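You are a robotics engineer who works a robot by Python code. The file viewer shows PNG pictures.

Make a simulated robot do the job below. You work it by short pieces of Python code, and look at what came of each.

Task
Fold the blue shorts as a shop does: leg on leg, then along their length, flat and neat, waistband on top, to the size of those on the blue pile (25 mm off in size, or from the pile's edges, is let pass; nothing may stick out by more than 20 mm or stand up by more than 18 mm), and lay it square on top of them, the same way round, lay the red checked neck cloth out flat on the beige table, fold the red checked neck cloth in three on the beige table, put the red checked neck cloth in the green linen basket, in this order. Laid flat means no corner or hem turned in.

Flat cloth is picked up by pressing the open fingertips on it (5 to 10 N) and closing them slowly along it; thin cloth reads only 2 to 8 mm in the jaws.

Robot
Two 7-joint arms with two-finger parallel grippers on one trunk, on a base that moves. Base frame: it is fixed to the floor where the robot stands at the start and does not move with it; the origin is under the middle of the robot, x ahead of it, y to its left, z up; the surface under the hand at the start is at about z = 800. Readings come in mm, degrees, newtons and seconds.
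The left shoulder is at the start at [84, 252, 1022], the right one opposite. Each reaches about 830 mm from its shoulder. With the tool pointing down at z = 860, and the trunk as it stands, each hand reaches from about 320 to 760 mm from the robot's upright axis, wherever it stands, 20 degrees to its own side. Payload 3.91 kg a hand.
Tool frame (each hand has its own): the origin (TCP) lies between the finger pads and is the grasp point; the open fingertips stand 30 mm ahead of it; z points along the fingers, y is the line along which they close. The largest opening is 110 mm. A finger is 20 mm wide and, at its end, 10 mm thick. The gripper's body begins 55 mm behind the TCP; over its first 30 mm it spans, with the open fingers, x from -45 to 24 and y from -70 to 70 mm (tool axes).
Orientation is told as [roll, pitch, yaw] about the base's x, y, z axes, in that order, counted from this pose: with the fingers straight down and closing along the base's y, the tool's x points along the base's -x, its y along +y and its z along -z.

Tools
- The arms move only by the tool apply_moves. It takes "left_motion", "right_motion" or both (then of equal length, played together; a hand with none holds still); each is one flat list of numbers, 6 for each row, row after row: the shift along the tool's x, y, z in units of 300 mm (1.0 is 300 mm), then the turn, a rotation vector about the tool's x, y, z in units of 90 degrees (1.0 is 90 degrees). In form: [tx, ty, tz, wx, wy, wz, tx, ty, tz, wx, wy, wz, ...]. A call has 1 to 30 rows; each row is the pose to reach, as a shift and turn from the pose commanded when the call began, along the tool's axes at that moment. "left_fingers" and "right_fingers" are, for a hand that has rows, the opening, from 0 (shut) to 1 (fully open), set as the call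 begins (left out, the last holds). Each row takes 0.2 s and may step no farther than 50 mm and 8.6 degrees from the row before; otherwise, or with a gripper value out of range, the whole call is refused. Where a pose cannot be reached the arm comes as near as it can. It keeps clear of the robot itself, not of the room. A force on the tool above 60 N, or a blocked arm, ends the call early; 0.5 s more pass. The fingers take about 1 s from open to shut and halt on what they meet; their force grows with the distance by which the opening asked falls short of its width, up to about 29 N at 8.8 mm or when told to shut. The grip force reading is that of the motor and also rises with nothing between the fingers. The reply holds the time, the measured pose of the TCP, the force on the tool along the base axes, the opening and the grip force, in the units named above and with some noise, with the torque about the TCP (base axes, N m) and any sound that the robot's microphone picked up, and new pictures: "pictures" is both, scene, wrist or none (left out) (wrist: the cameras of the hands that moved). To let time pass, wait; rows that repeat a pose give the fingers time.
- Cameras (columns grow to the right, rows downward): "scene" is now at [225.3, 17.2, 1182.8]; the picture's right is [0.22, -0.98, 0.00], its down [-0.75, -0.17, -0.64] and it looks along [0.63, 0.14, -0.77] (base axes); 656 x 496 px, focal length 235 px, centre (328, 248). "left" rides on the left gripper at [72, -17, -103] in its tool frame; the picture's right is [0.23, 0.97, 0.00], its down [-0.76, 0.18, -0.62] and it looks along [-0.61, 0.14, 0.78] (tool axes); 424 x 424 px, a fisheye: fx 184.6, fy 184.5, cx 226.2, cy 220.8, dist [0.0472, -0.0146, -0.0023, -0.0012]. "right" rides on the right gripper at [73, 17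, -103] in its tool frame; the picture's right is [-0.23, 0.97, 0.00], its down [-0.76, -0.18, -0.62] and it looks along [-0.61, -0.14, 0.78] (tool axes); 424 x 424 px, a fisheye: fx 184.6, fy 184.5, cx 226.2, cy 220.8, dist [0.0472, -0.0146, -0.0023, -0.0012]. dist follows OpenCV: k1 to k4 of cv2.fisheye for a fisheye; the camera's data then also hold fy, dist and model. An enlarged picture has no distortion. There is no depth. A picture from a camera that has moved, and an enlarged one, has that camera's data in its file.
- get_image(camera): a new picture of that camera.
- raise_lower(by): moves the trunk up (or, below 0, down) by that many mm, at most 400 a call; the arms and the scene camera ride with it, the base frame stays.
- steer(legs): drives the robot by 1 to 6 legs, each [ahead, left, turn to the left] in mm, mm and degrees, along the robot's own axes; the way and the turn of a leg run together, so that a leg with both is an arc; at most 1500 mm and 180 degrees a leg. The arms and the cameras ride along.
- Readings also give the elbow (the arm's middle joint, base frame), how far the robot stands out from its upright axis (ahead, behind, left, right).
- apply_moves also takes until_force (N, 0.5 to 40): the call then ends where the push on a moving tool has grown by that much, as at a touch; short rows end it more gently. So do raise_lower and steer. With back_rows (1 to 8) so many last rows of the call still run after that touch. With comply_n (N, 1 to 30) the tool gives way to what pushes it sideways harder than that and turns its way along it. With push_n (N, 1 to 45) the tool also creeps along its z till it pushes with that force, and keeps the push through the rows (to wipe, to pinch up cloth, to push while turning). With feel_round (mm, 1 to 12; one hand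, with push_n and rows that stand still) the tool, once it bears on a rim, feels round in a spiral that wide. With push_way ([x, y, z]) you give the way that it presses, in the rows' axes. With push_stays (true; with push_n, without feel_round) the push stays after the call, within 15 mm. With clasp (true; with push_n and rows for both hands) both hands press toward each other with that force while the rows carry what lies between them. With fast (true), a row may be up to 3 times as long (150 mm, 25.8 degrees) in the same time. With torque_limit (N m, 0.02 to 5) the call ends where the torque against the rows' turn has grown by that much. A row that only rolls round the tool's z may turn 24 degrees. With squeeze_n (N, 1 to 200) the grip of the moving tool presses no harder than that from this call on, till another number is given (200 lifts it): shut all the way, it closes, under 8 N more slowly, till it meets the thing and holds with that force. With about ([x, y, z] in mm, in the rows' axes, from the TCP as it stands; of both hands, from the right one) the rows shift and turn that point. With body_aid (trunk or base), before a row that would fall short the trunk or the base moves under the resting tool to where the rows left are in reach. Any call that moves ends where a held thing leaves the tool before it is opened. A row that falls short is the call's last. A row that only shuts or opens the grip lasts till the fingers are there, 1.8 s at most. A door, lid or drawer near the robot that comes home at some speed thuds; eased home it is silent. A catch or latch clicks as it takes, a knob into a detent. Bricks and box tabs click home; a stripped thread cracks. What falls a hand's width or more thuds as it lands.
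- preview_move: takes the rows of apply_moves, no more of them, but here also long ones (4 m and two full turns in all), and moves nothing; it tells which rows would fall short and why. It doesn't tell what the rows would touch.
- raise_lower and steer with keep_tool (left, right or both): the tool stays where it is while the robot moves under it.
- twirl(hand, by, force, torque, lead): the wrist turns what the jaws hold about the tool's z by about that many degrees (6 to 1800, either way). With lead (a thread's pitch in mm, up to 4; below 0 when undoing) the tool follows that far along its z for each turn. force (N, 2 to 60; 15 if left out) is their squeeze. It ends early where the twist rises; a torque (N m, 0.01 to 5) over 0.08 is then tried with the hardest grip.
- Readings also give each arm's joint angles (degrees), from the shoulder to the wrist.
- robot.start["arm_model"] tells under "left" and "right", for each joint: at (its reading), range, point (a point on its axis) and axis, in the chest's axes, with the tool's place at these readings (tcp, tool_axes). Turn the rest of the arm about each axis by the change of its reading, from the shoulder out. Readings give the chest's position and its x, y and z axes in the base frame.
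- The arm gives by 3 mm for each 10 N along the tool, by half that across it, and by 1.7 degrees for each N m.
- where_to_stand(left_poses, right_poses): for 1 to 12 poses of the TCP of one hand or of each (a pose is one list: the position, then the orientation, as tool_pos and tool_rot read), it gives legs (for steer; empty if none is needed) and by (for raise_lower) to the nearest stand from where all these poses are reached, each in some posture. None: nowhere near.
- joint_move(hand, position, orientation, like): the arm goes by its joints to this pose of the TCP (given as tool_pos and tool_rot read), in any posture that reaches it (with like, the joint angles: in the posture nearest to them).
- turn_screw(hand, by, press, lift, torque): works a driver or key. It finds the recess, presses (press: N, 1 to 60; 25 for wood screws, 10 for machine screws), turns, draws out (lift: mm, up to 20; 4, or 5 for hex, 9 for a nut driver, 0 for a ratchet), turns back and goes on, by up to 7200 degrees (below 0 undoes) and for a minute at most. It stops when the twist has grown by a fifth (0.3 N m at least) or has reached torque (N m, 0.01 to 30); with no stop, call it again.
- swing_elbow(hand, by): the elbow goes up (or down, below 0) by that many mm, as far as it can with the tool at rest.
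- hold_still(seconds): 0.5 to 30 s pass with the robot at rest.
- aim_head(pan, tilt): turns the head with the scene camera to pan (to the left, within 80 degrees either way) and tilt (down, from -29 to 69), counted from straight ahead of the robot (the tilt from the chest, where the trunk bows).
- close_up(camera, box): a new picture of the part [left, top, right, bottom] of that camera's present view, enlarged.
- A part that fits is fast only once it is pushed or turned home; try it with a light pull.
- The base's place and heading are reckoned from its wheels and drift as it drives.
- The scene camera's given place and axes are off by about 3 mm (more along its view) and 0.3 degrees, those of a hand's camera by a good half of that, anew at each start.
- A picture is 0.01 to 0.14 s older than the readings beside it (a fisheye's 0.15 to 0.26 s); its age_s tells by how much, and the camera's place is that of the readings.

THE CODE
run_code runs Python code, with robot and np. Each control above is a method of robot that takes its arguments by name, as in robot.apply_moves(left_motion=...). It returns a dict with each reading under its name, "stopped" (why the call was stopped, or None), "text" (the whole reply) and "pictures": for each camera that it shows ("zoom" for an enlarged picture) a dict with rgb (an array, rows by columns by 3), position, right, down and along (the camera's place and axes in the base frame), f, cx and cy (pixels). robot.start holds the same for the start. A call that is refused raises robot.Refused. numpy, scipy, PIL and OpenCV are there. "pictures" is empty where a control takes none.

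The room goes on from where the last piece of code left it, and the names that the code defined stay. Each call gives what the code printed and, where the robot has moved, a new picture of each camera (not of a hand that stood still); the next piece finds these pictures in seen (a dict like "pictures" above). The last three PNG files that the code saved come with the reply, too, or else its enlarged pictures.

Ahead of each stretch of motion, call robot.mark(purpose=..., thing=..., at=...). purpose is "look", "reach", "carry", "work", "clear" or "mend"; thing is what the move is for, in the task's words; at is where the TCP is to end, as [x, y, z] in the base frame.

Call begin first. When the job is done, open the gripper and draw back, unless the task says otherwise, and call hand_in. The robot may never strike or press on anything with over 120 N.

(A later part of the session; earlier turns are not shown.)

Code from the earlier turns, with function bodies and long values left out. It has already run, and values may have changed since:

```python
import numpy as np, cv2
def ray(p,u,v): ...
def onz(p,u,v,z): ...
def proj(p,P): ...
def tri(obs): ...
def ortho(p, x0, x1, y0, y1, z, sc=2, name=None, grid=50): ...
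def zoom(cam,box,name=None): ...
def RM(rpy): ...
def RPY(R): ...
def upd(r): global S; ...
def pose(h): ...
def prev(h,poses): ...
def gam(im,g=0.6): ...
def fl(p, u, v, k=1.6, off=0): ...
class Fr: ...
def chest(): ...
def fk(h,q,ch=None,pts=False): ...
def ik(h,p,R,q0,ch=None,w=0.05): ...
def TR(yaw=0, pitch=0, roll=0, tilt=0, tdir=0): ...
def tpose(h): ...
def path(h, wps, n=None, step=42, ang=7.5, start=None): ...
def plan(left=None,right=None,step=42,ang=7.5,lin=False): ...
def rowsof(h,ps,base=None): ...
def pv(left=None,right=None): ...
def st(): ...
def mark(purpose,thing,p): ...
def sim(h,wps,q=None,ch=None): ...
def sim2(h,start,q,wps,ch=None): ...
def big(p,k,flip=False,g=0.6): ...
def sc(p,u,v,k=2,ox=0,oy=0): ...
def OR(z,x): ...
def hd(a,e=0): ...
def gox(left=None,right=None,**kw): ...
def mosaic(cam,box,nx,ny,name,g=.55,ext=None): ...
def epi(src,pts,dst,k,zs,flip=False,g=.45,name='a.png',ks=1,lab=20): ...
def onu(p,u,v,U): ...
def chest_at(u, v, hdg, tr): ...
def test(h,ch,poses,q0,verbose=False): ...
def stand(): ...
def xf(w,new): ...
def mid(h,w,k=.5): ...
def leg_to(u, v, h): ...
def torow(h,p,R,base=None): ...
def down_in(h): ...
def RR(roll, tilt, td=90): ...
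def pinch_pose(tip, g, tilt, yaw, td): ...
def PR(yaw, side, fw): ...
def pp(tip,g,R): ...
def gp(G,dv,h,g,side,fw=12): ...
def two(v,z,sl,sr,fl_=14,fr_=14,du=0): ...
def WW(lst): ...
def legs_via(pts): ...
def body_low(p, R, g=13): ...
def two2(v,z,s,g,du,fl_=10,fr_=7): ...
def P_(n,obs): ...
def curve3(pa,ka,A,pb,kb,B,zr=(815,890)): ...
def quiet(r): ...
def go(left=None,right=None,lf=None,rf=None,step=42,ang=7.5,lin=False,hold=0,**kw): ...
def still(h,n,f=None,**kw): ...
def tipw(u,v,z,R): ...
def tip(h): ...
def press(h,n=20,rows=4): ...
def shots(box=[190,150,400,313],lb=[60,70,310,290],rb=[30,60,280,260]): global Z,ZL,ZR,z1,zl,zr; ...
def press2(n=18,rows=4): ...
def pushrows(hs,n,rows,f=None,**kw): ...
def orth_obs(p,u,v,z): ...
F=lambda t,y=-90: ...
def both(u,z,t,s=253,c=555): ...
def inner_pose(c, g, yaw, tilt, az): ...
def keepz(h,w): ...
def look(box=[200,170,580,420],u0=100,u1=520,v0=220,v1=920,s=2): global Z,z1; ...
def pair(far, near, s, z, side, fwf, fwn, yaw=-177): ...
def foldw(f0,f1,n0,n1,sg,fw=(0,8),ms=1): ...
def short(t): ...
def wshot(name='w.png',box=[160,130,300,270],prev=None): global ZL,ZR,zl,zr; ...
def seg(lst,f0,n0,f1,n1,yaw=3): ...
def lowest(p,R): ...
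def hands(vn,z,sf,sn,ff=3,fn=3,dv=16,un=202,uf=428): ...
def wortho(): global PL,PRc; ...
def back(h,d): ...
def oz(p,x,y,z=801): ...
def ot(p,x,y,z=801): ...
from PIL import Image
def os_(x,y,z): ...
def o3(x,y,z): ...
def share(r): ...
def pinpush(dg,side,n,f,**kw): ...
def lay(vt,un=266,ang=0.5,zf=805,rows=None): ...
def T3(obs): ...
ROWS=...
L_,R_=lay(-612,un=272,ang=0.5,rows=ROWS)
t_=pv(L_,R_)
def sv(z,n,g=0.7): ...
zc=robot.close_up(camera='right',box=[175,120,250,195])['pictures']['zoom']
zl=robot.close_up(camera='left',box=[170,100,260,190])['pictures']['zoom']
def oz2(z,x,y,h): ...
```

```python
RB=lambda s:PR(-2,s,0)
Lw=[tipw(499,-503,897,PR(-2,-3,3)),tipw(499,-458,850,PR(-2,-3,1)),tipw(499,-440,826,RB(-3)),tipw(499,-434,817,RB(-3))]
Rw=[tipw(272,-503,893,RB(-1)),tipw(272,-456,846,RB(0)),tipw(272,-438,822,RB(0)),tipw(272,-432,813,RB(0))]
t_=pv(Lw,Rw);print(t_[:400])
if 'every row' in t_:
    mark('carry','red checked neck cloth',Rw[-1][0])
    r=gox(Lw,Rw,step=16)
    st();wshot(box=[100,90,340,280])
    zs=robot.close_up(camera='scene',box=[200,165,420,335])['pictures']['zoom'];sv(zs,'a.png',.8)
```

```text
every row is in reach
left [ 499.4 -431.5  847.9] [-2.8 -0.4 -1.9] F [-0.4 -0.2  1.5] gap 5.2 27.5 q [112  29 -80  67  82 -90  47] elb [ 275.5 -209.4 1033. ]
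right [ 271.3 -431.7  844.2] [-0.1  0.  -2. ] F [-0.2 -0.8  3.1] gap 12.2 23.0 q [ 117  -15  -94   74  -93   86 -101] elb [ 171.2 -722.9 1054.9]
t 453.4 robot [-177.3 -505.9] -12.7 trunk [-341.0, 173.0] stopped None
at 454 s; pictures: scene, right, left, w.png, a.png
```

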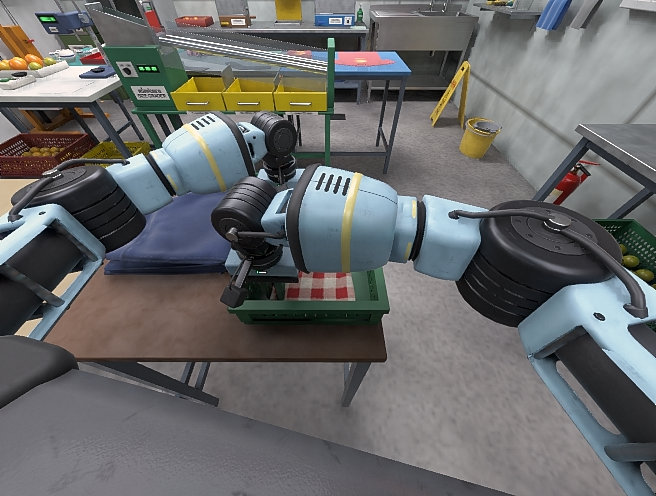

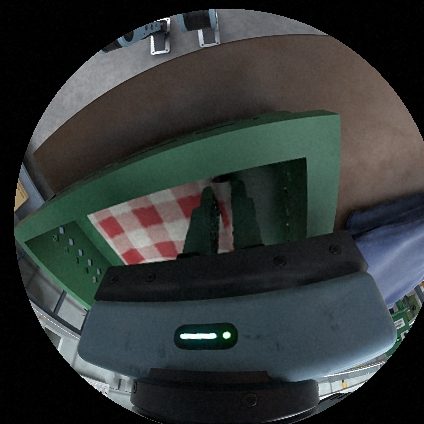

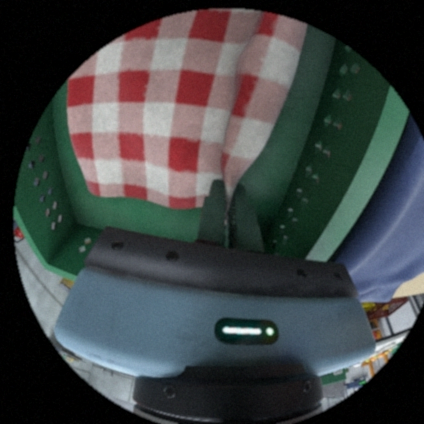

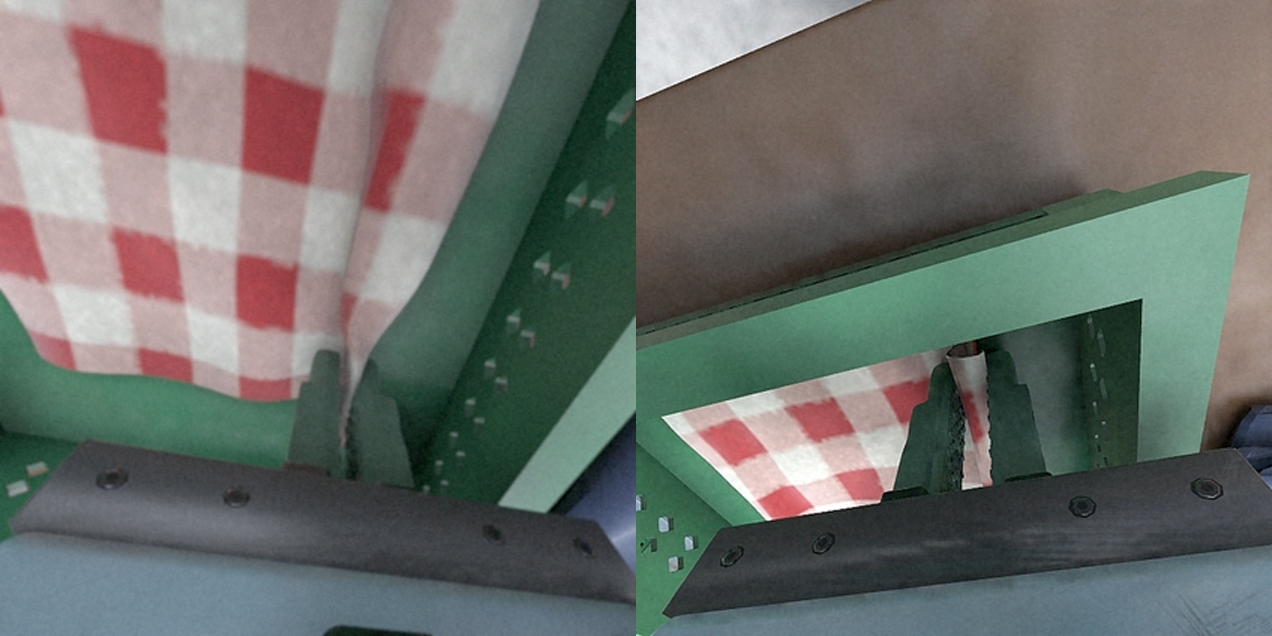

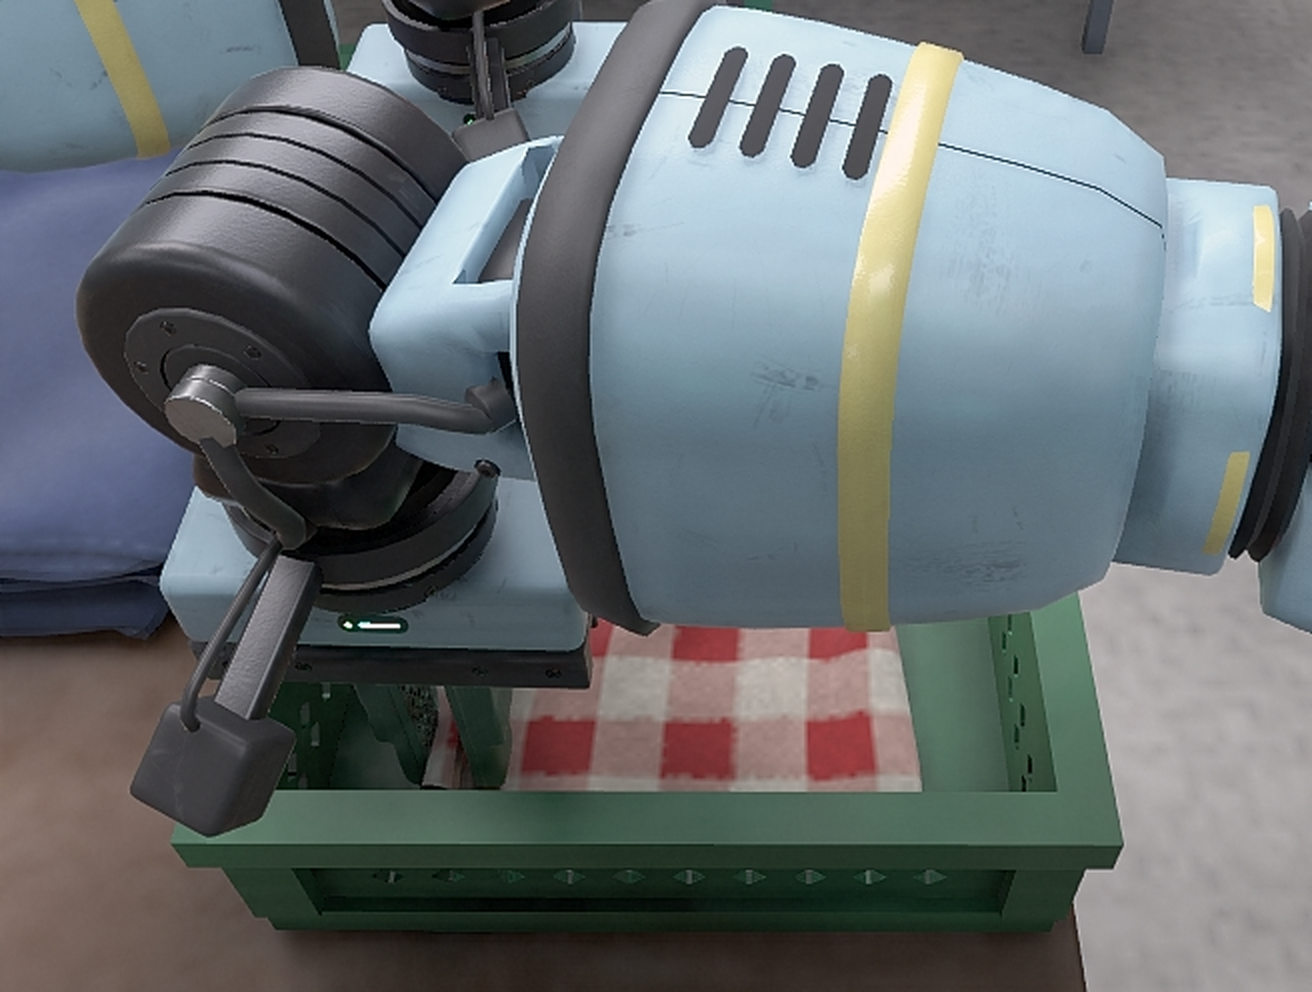

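```python
mark('clear','red checked neck cloth',np.array([265,-470,990.]))
r=gox([tipw(499,-434,821,RB(-3))],[tipw(272,-432,818,RB(0))],lf=24,rf=26,squeeze_n=200,hold=2)
st()
Lw=[tipw(499,-432,860,RB(-2)),tipw(497,-436,905,RB(0)),tipw(480,-420,985,PR(-2,0,4))]
Rw=[tipw(272,-431,856,RB(0)),tipw(272,-440,901,RB(0)),tipw(255,-560,1000,RB(0))]
t_=pv(Lw,Rw);print(t_[:400])
if 'every row' in t_:
    r=gox(Lw,Rw,step=28)
    st();wortho()
    zs=robot.close_up(camera='scene',box=[200,165,420,335])['pictures']['zoom'];sv(zs,'a.png',.8)
```

```text
left [ 499.2 -433.5  850.7] [-2.9  0.2 -2. ] F [-0.6 -0.3 -0.3] gap 24.1 0.0 q [112  29 -79  66  82 -90  47] elb [ 276.  -211.4 1034.1]
right [ 272.3 -432.4  846.3] [-0.1 -0.  -1.9] F [0.2 0.4 0.5] gap 26.2 0.1 q [ 118  -15  -94   74  -93   86 -102] elb [ 172.  -723.2 1055.9]
t 454.3 robot [-177.3 -505.9] -12.7 trunk [-341.0, 173.0] stopped None
every row is in reach
left [ 477.7 -420.3 1015.3] [ 0.2 -4.  -2.1] F [-0.  -0.6  0.1] gap 24.1 0.0 q [ 126   32  -75   74   86 -105   52] elb [ 273.8 -195.9 1112.2]
right [ 255.  -560.6 1030.2] [ 0.2  0.  -2. ] F [-0.  -0.1  0.4] gap 26.2 0.0 q [ 135    6  -81   93  -76  100 -102] elb [ 155.5 -847.2 1159.9]
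t 456.6 robot [-177.2 -506. ] -12.7 trunk [-341.0, 173.0] stopped None
at 457 s; pictures: scene, right, left, w.png, a.png
```

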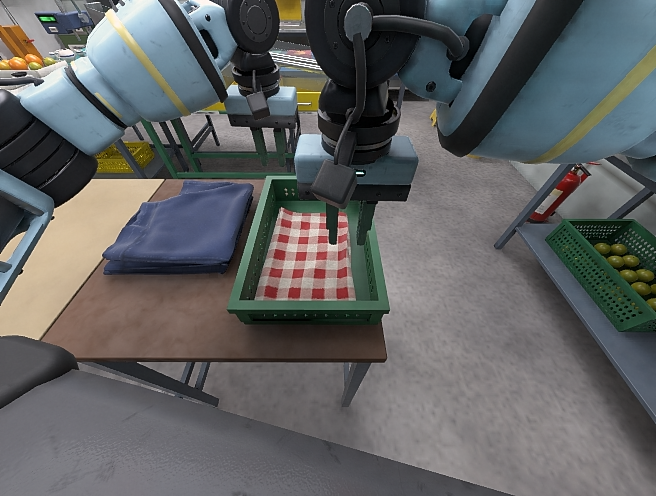

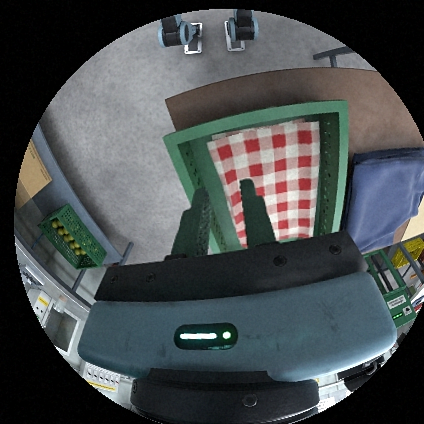

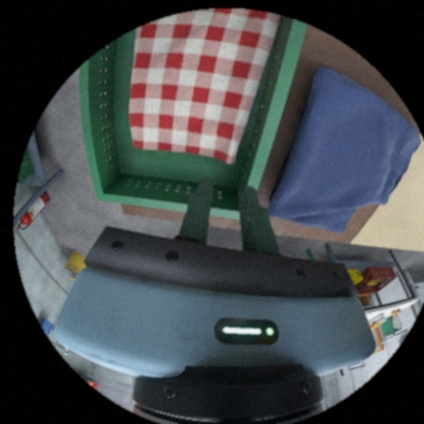

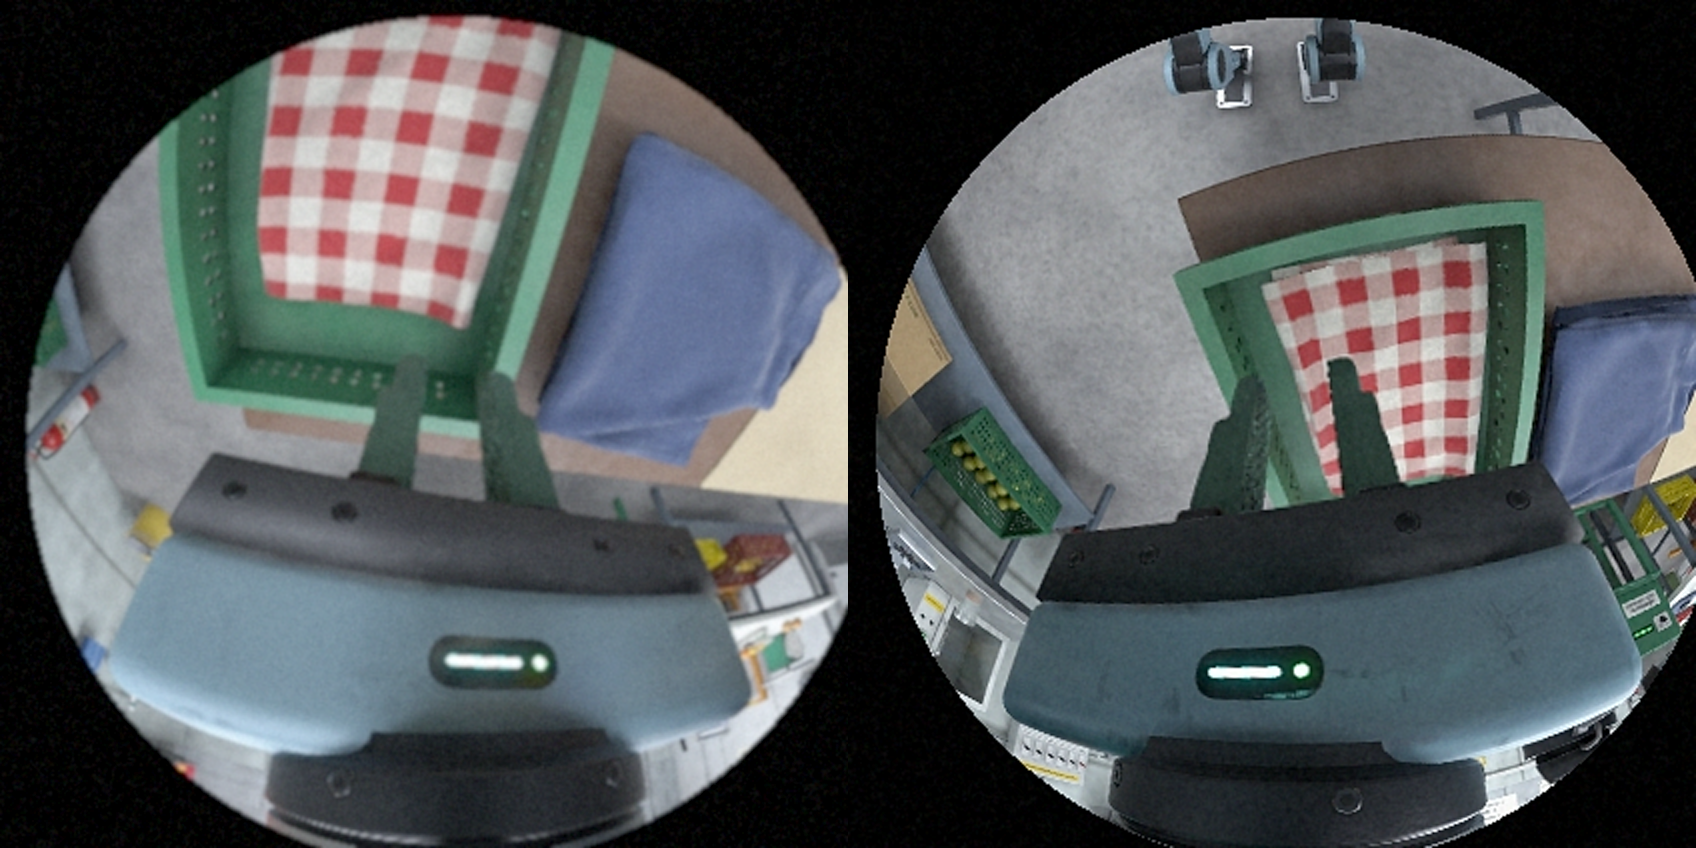

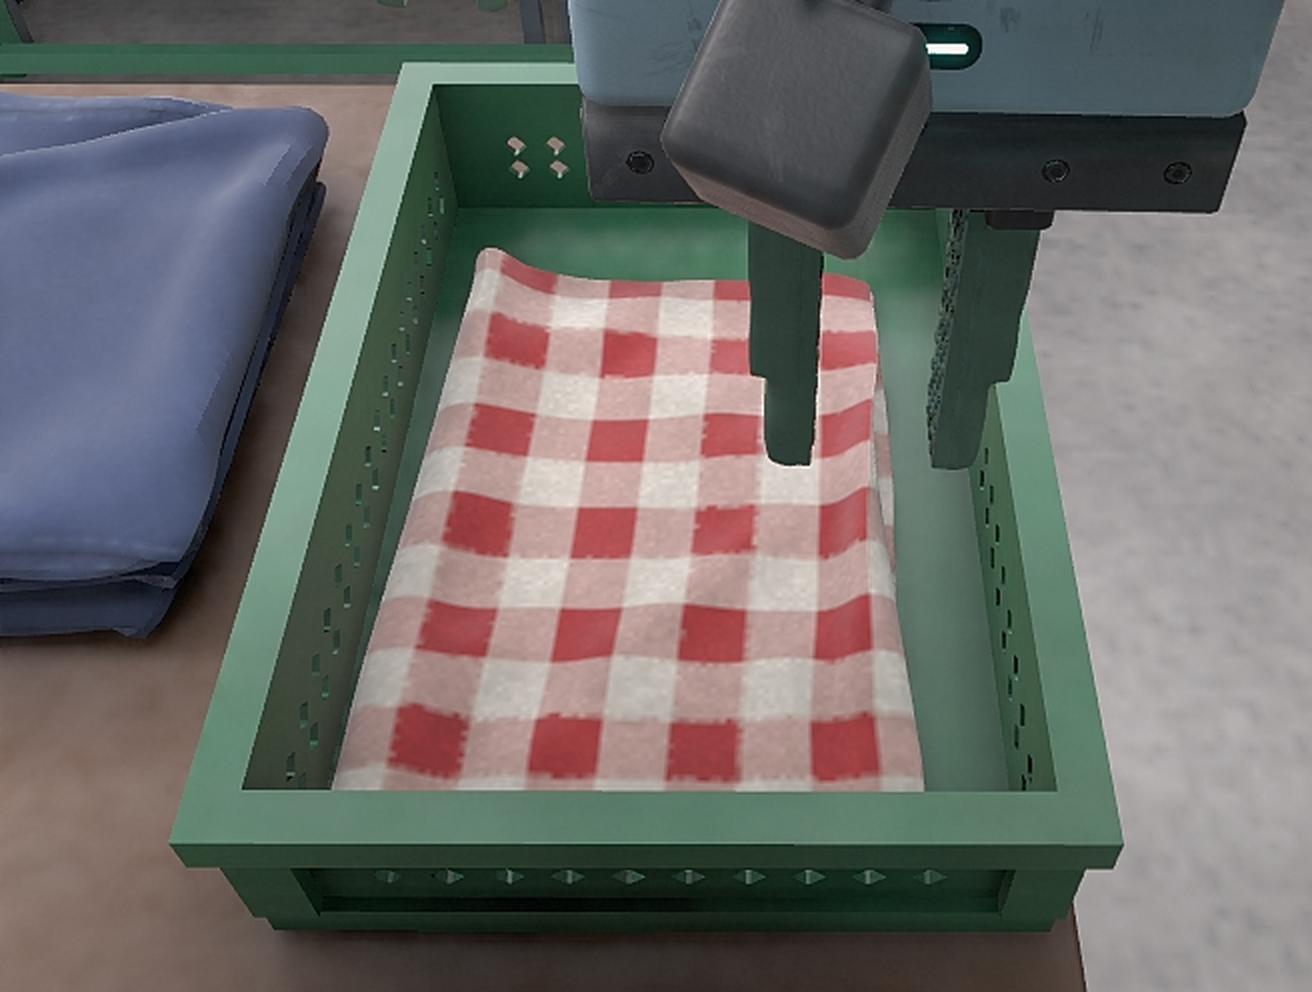

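```python
zp_=robot.close_up(camera='scene',box=[90,165,270,290])['pictures']['zoom'];sv(zp_,'a.png',.7)
zl=robot.close_up(camera='left',box=[260,55,424,245])['pictures']['zoom'];sv(zl,'b.png',.8)
pl=robot.get_image(camera='left')['pictures']['left']
print('far-left corner of packet',T3([sc(zs,487,248),sc(pl,464,326)]),'far right',T3([sc(zs,871,284),sc(pl,266,294)]))
```

```text
far-left corner of packet (array([ 523., -406.,  829.]), array([1.5, 1.5])) far right (array([ 528., -587.,  804.]), array([0.6, 0.6]))
at 457 s; pictures: a.png, b.png
```

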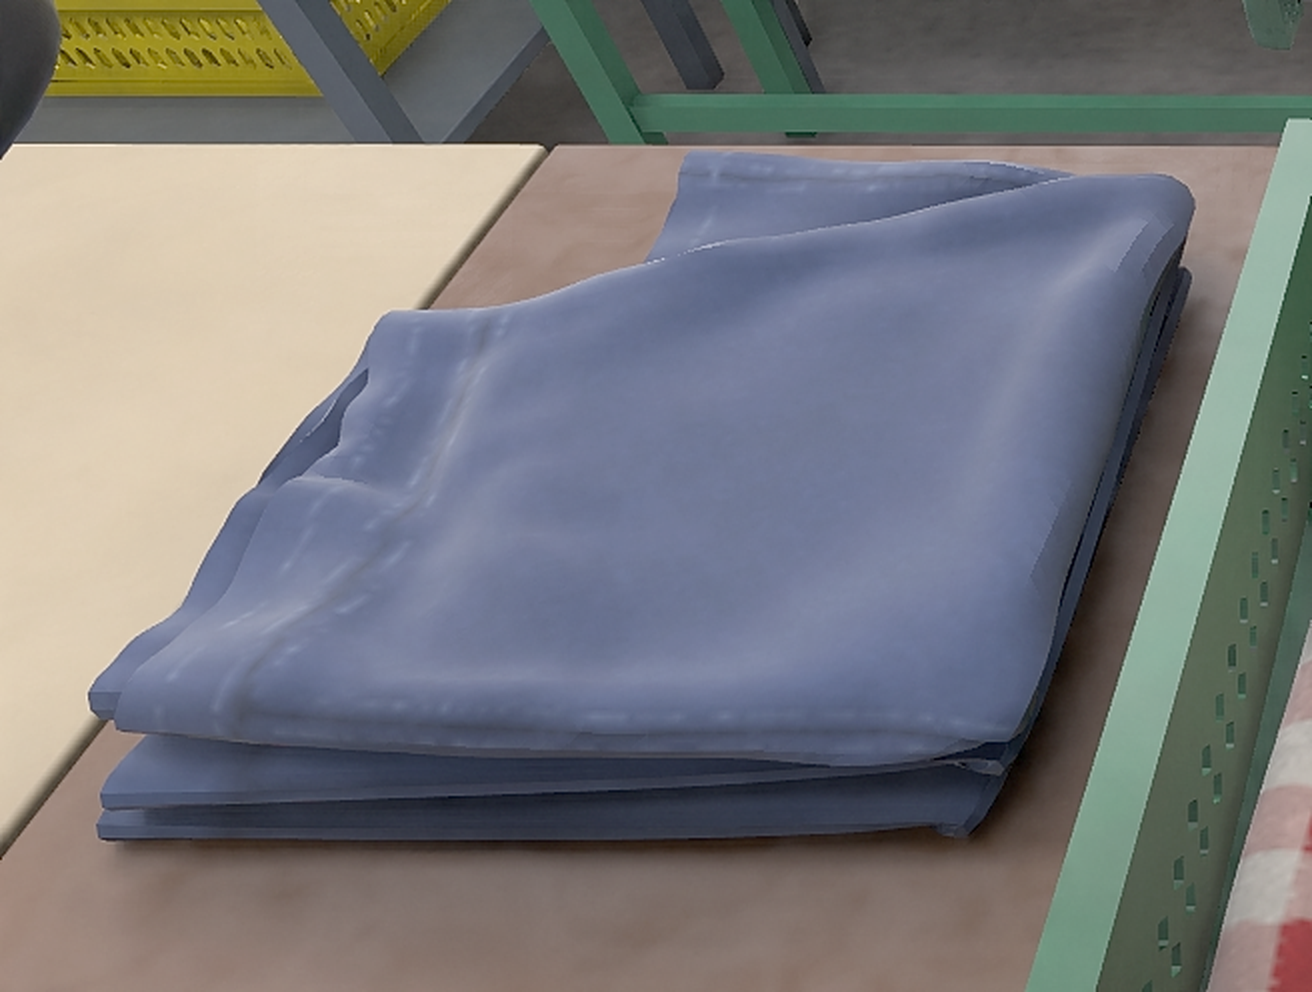

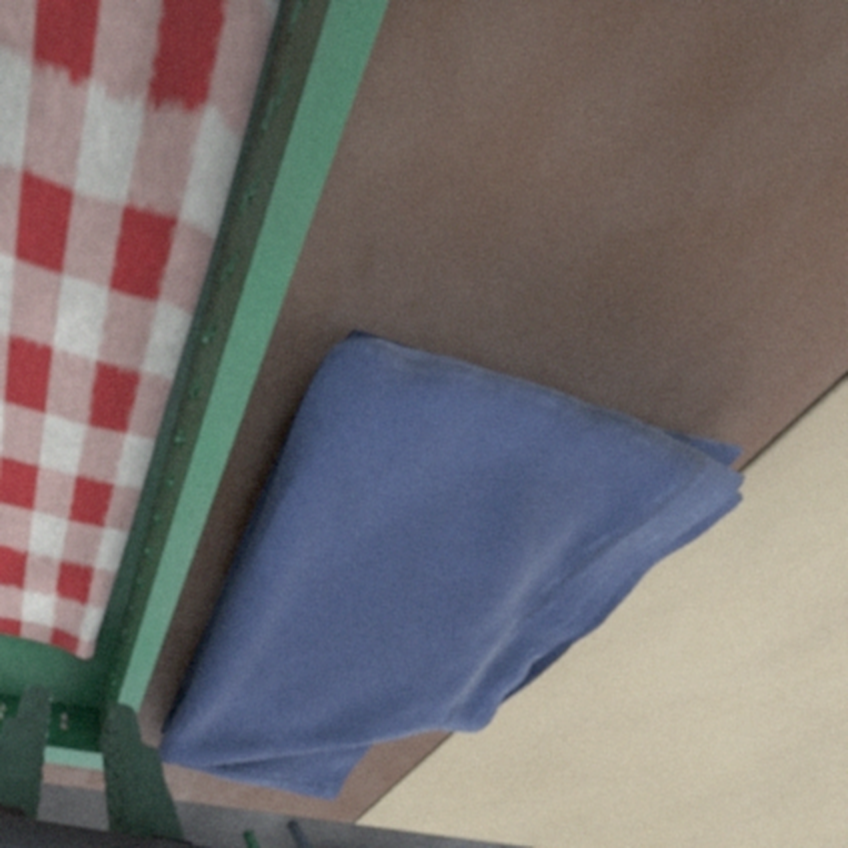

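```python
RP=PR(-2,4,2)
Lw=[tipw(503,-420,900,RP),tipw(510,-416,850,RP),tipw(511,-414,823,RP)]
Rw=[tipw(225,-620,1005,RB(0)),tipw(205,-660,1005,RB(0)),tipw(195,-680,1005,RB(0))]
t_=pv(Lw,Rw);print(t_[:400])
if 'every row' in t_:
    mark('work','red checked neck cloth',Lw[-1][0])
    r=gox(Lw,Rw,step=26,lf=3,rf=70)
    st()
    r=pushrows(['left'],10,5)
    print(tip('left'))
    mark('clear','red checked neck cloth',np.array([420,-380,1020.]))
    Lw=[tipw(510,-416,860,RP),tipw(503,-420,910,RP)]
    r=gox(Lw,None,step=28)
    st()
    zs=robot.close_up(camera='scene',box=[200,165,420,335])['pictures']['zoom'];sv(zs,'a.png',.8)
```

```text
every row is in reach
left [ 510.3 -415.7  852.1] [ 4.  -2.  -2.2] F [-0.4 -0.7  0.6] gap 2.4 0.1 q [114  28 -82  65  78 -92  47] elb [ 278.1 -217.1 1040.9]
right [ 194.7 -679.7 1035.2] [-0.2 -0.1 -2. ] F [0.4 0.1 0.6] gap 69.6 0.1 q [ 137   29  -80  116  -70  100 -101] elb [  97.2 -966.4 1164.2]
t 458.6 robot [-177.2 -505.9] -12.7 trunk [-341.0, 173.0] stopped None
left [ 510.9 -412.9  813.6] [-1.3  0.2 10.1] gap 2.1 0.1
[ 510.9 -412.9  813.6]
left [ 502.3 -423.1  937.4] [ 3.9 -1.9 -2.2] F [-0.3 -0.6  0.2] gap 2.4 0.1 q [ 121   28  -80   66   81 -101   48] elb [ 280.8 -218.7 1080. ]
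right [ 194.6 -679.6 1034.9] [-0.2 -0.1 -2. ] F [-0.   0.3  0.1] gap 69.6 0.1 q [ 137   29  -80  116  -70  100 -101] elb [  97.4 -965.4 1164.9]
t 461.7 robot [-177.2 -505.9] -12.7 trunk [-341.0, 173.0] stopped None
at 462 s; pictures: scene, right, left, a.png
```

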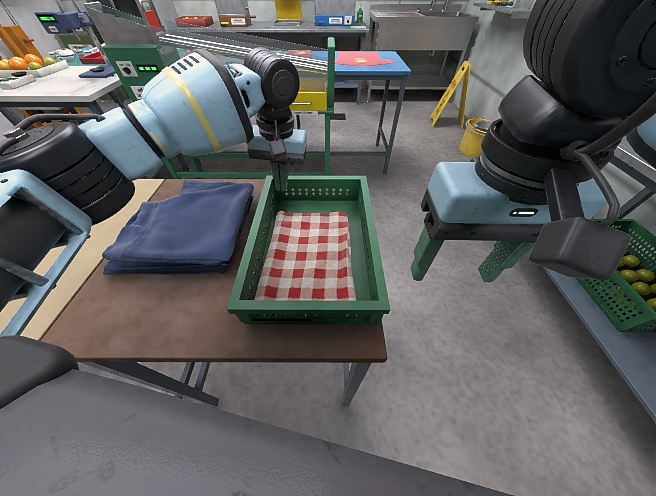

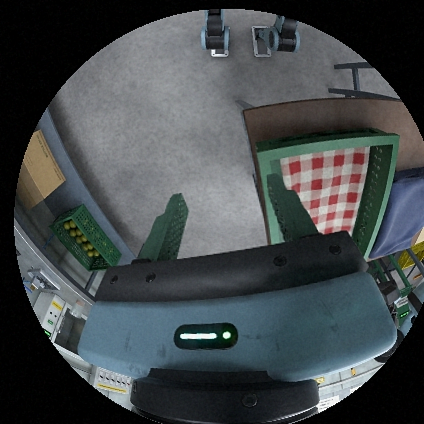

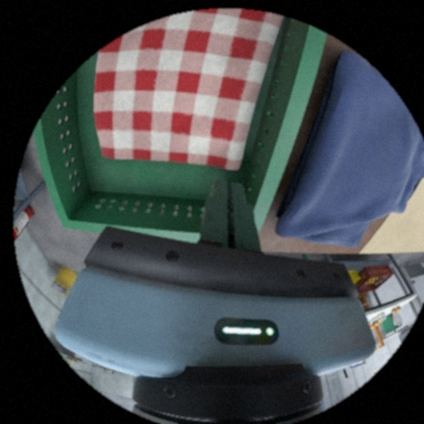

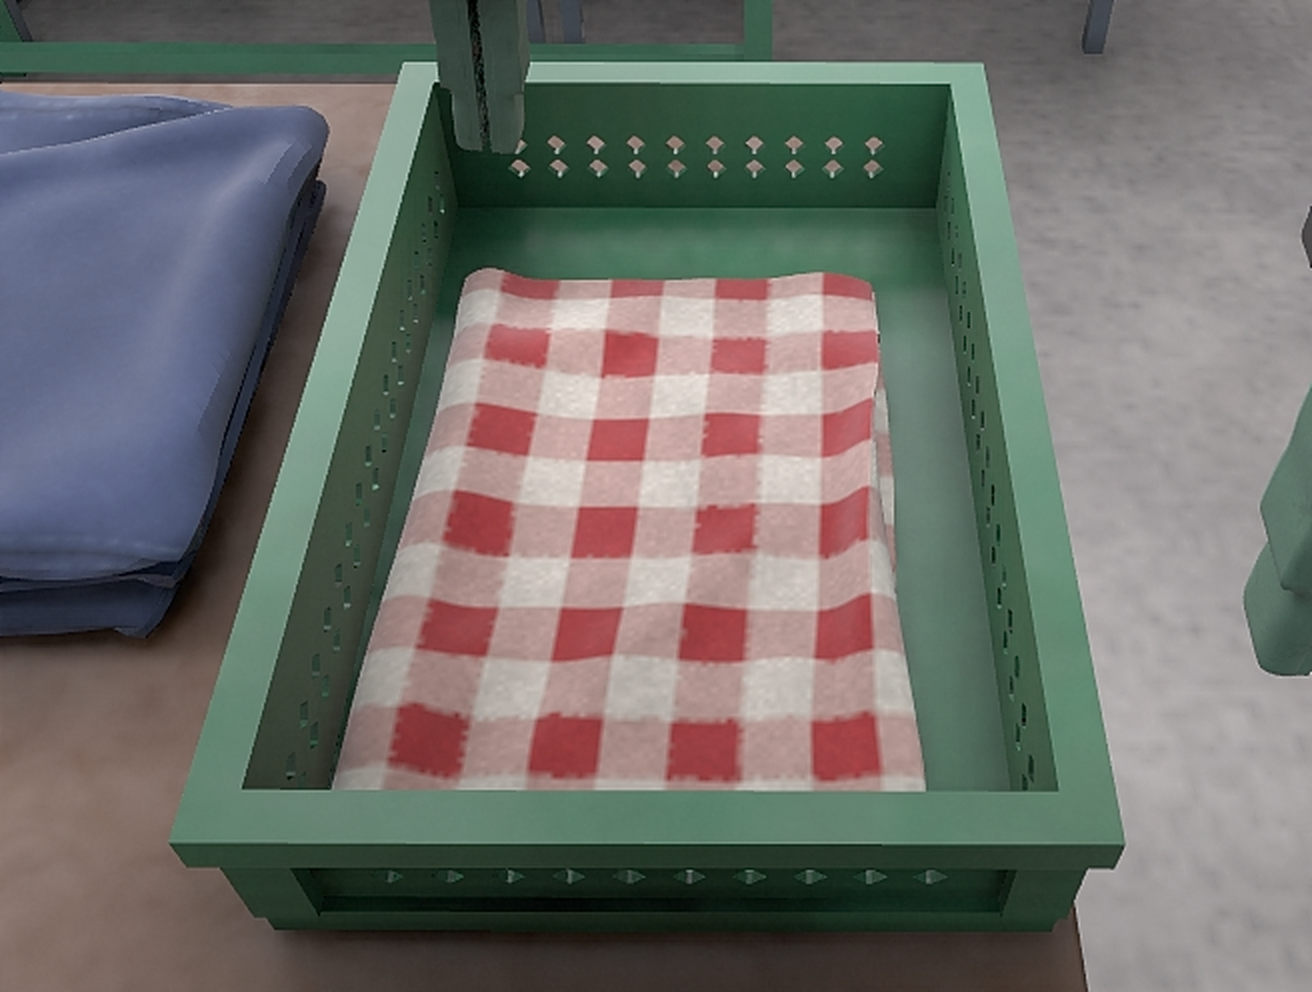

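```python
Lw=[tipw(470,-415,975,PR(-2,2,2)),tipw(260,-340,1008,PR(-2,0,0))]
t_=pv(Lw,None);print(t_[:300])
if 'every row' in t_:
    mark('clear','red checked neck cloth',Lw[-1][0])
    r=gox(Lw,None,step=36,lf=70)
    st()
    zs=robot.close_up(camera='scene',box=[90,150,420,370])['pictures']['zoom'];sv(zs,'a.png',.8)
```

```text
every row is in reach
left [ 259.8 -340.8 1039.5] [ 0.2 -0.1 -1.9] F [-0.2 -0.4  0.1] gap 69.6 0.1 q [ 139   59  -80  125  112 -105   80] elb [ 191.4  -52.8 1141.1]
right [ 194.8 -679.8 1034.9] [-0.2 -0.1 -2. ] F [-0.1 -0.1  0.4] gap 69.6 0.1 q [ 137   29  -80  116  -70  100 -101] elb [  97.1 -966.4 1165. ]
t 464.1 robot [-177.2 -506. ] -12.7 trunk [-341.0, 173.0] stopped None
at 464 s; pictures: scene, left, a.png
```

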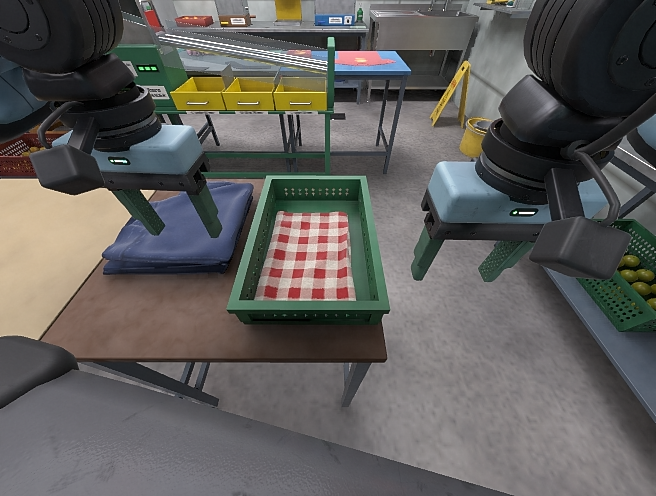

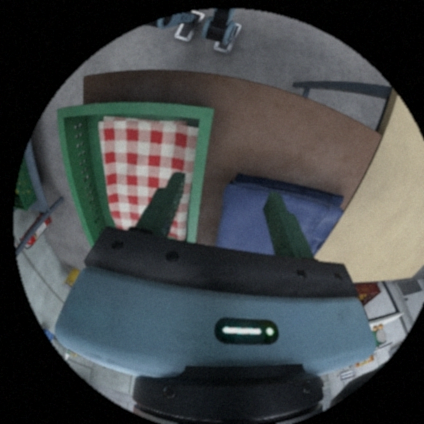

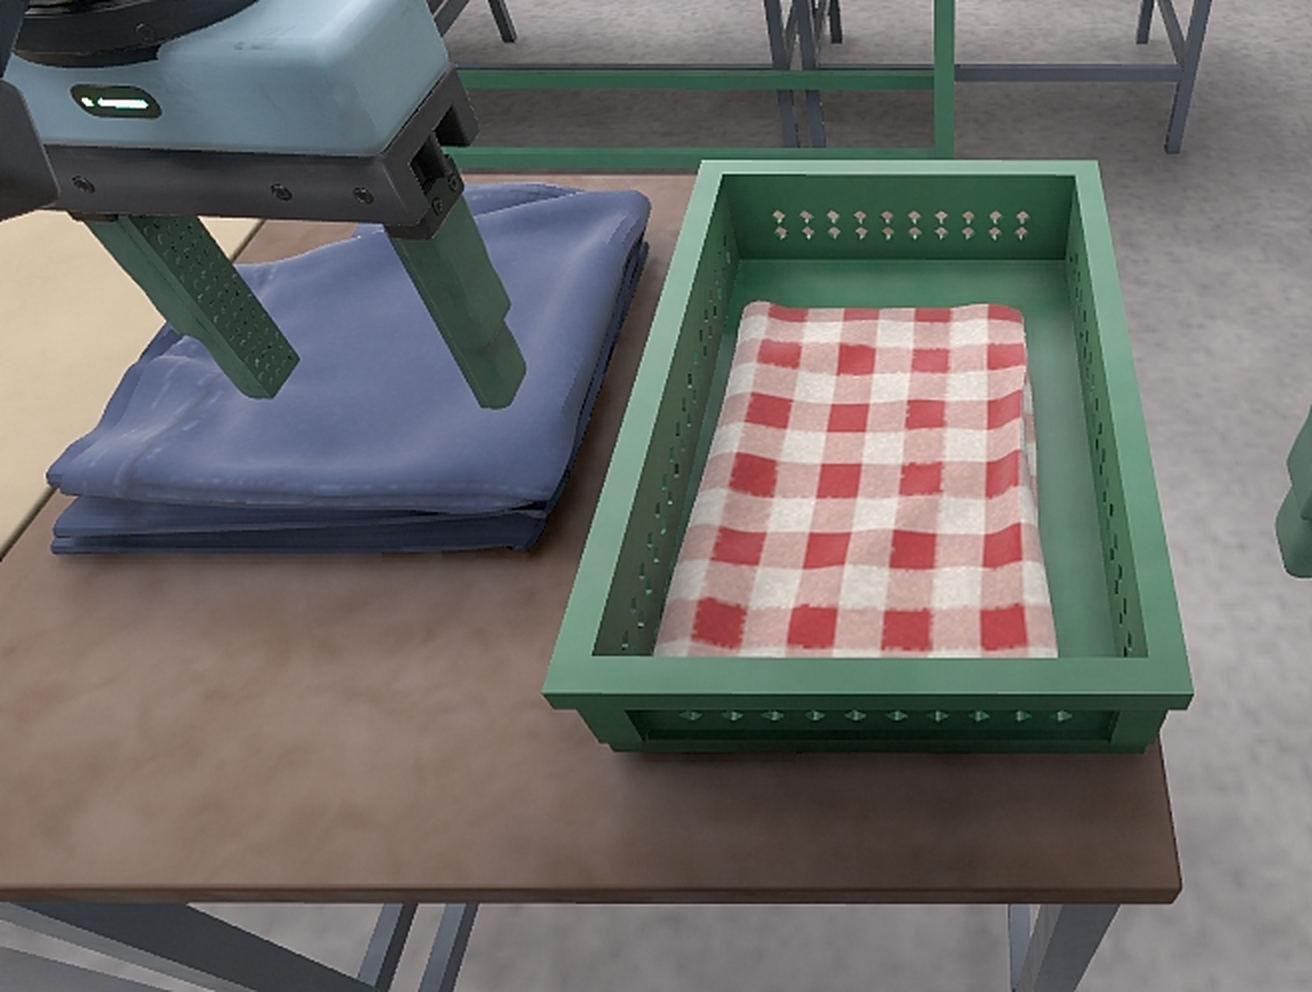

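Request:
hand_in()

```text
Handed in.
```

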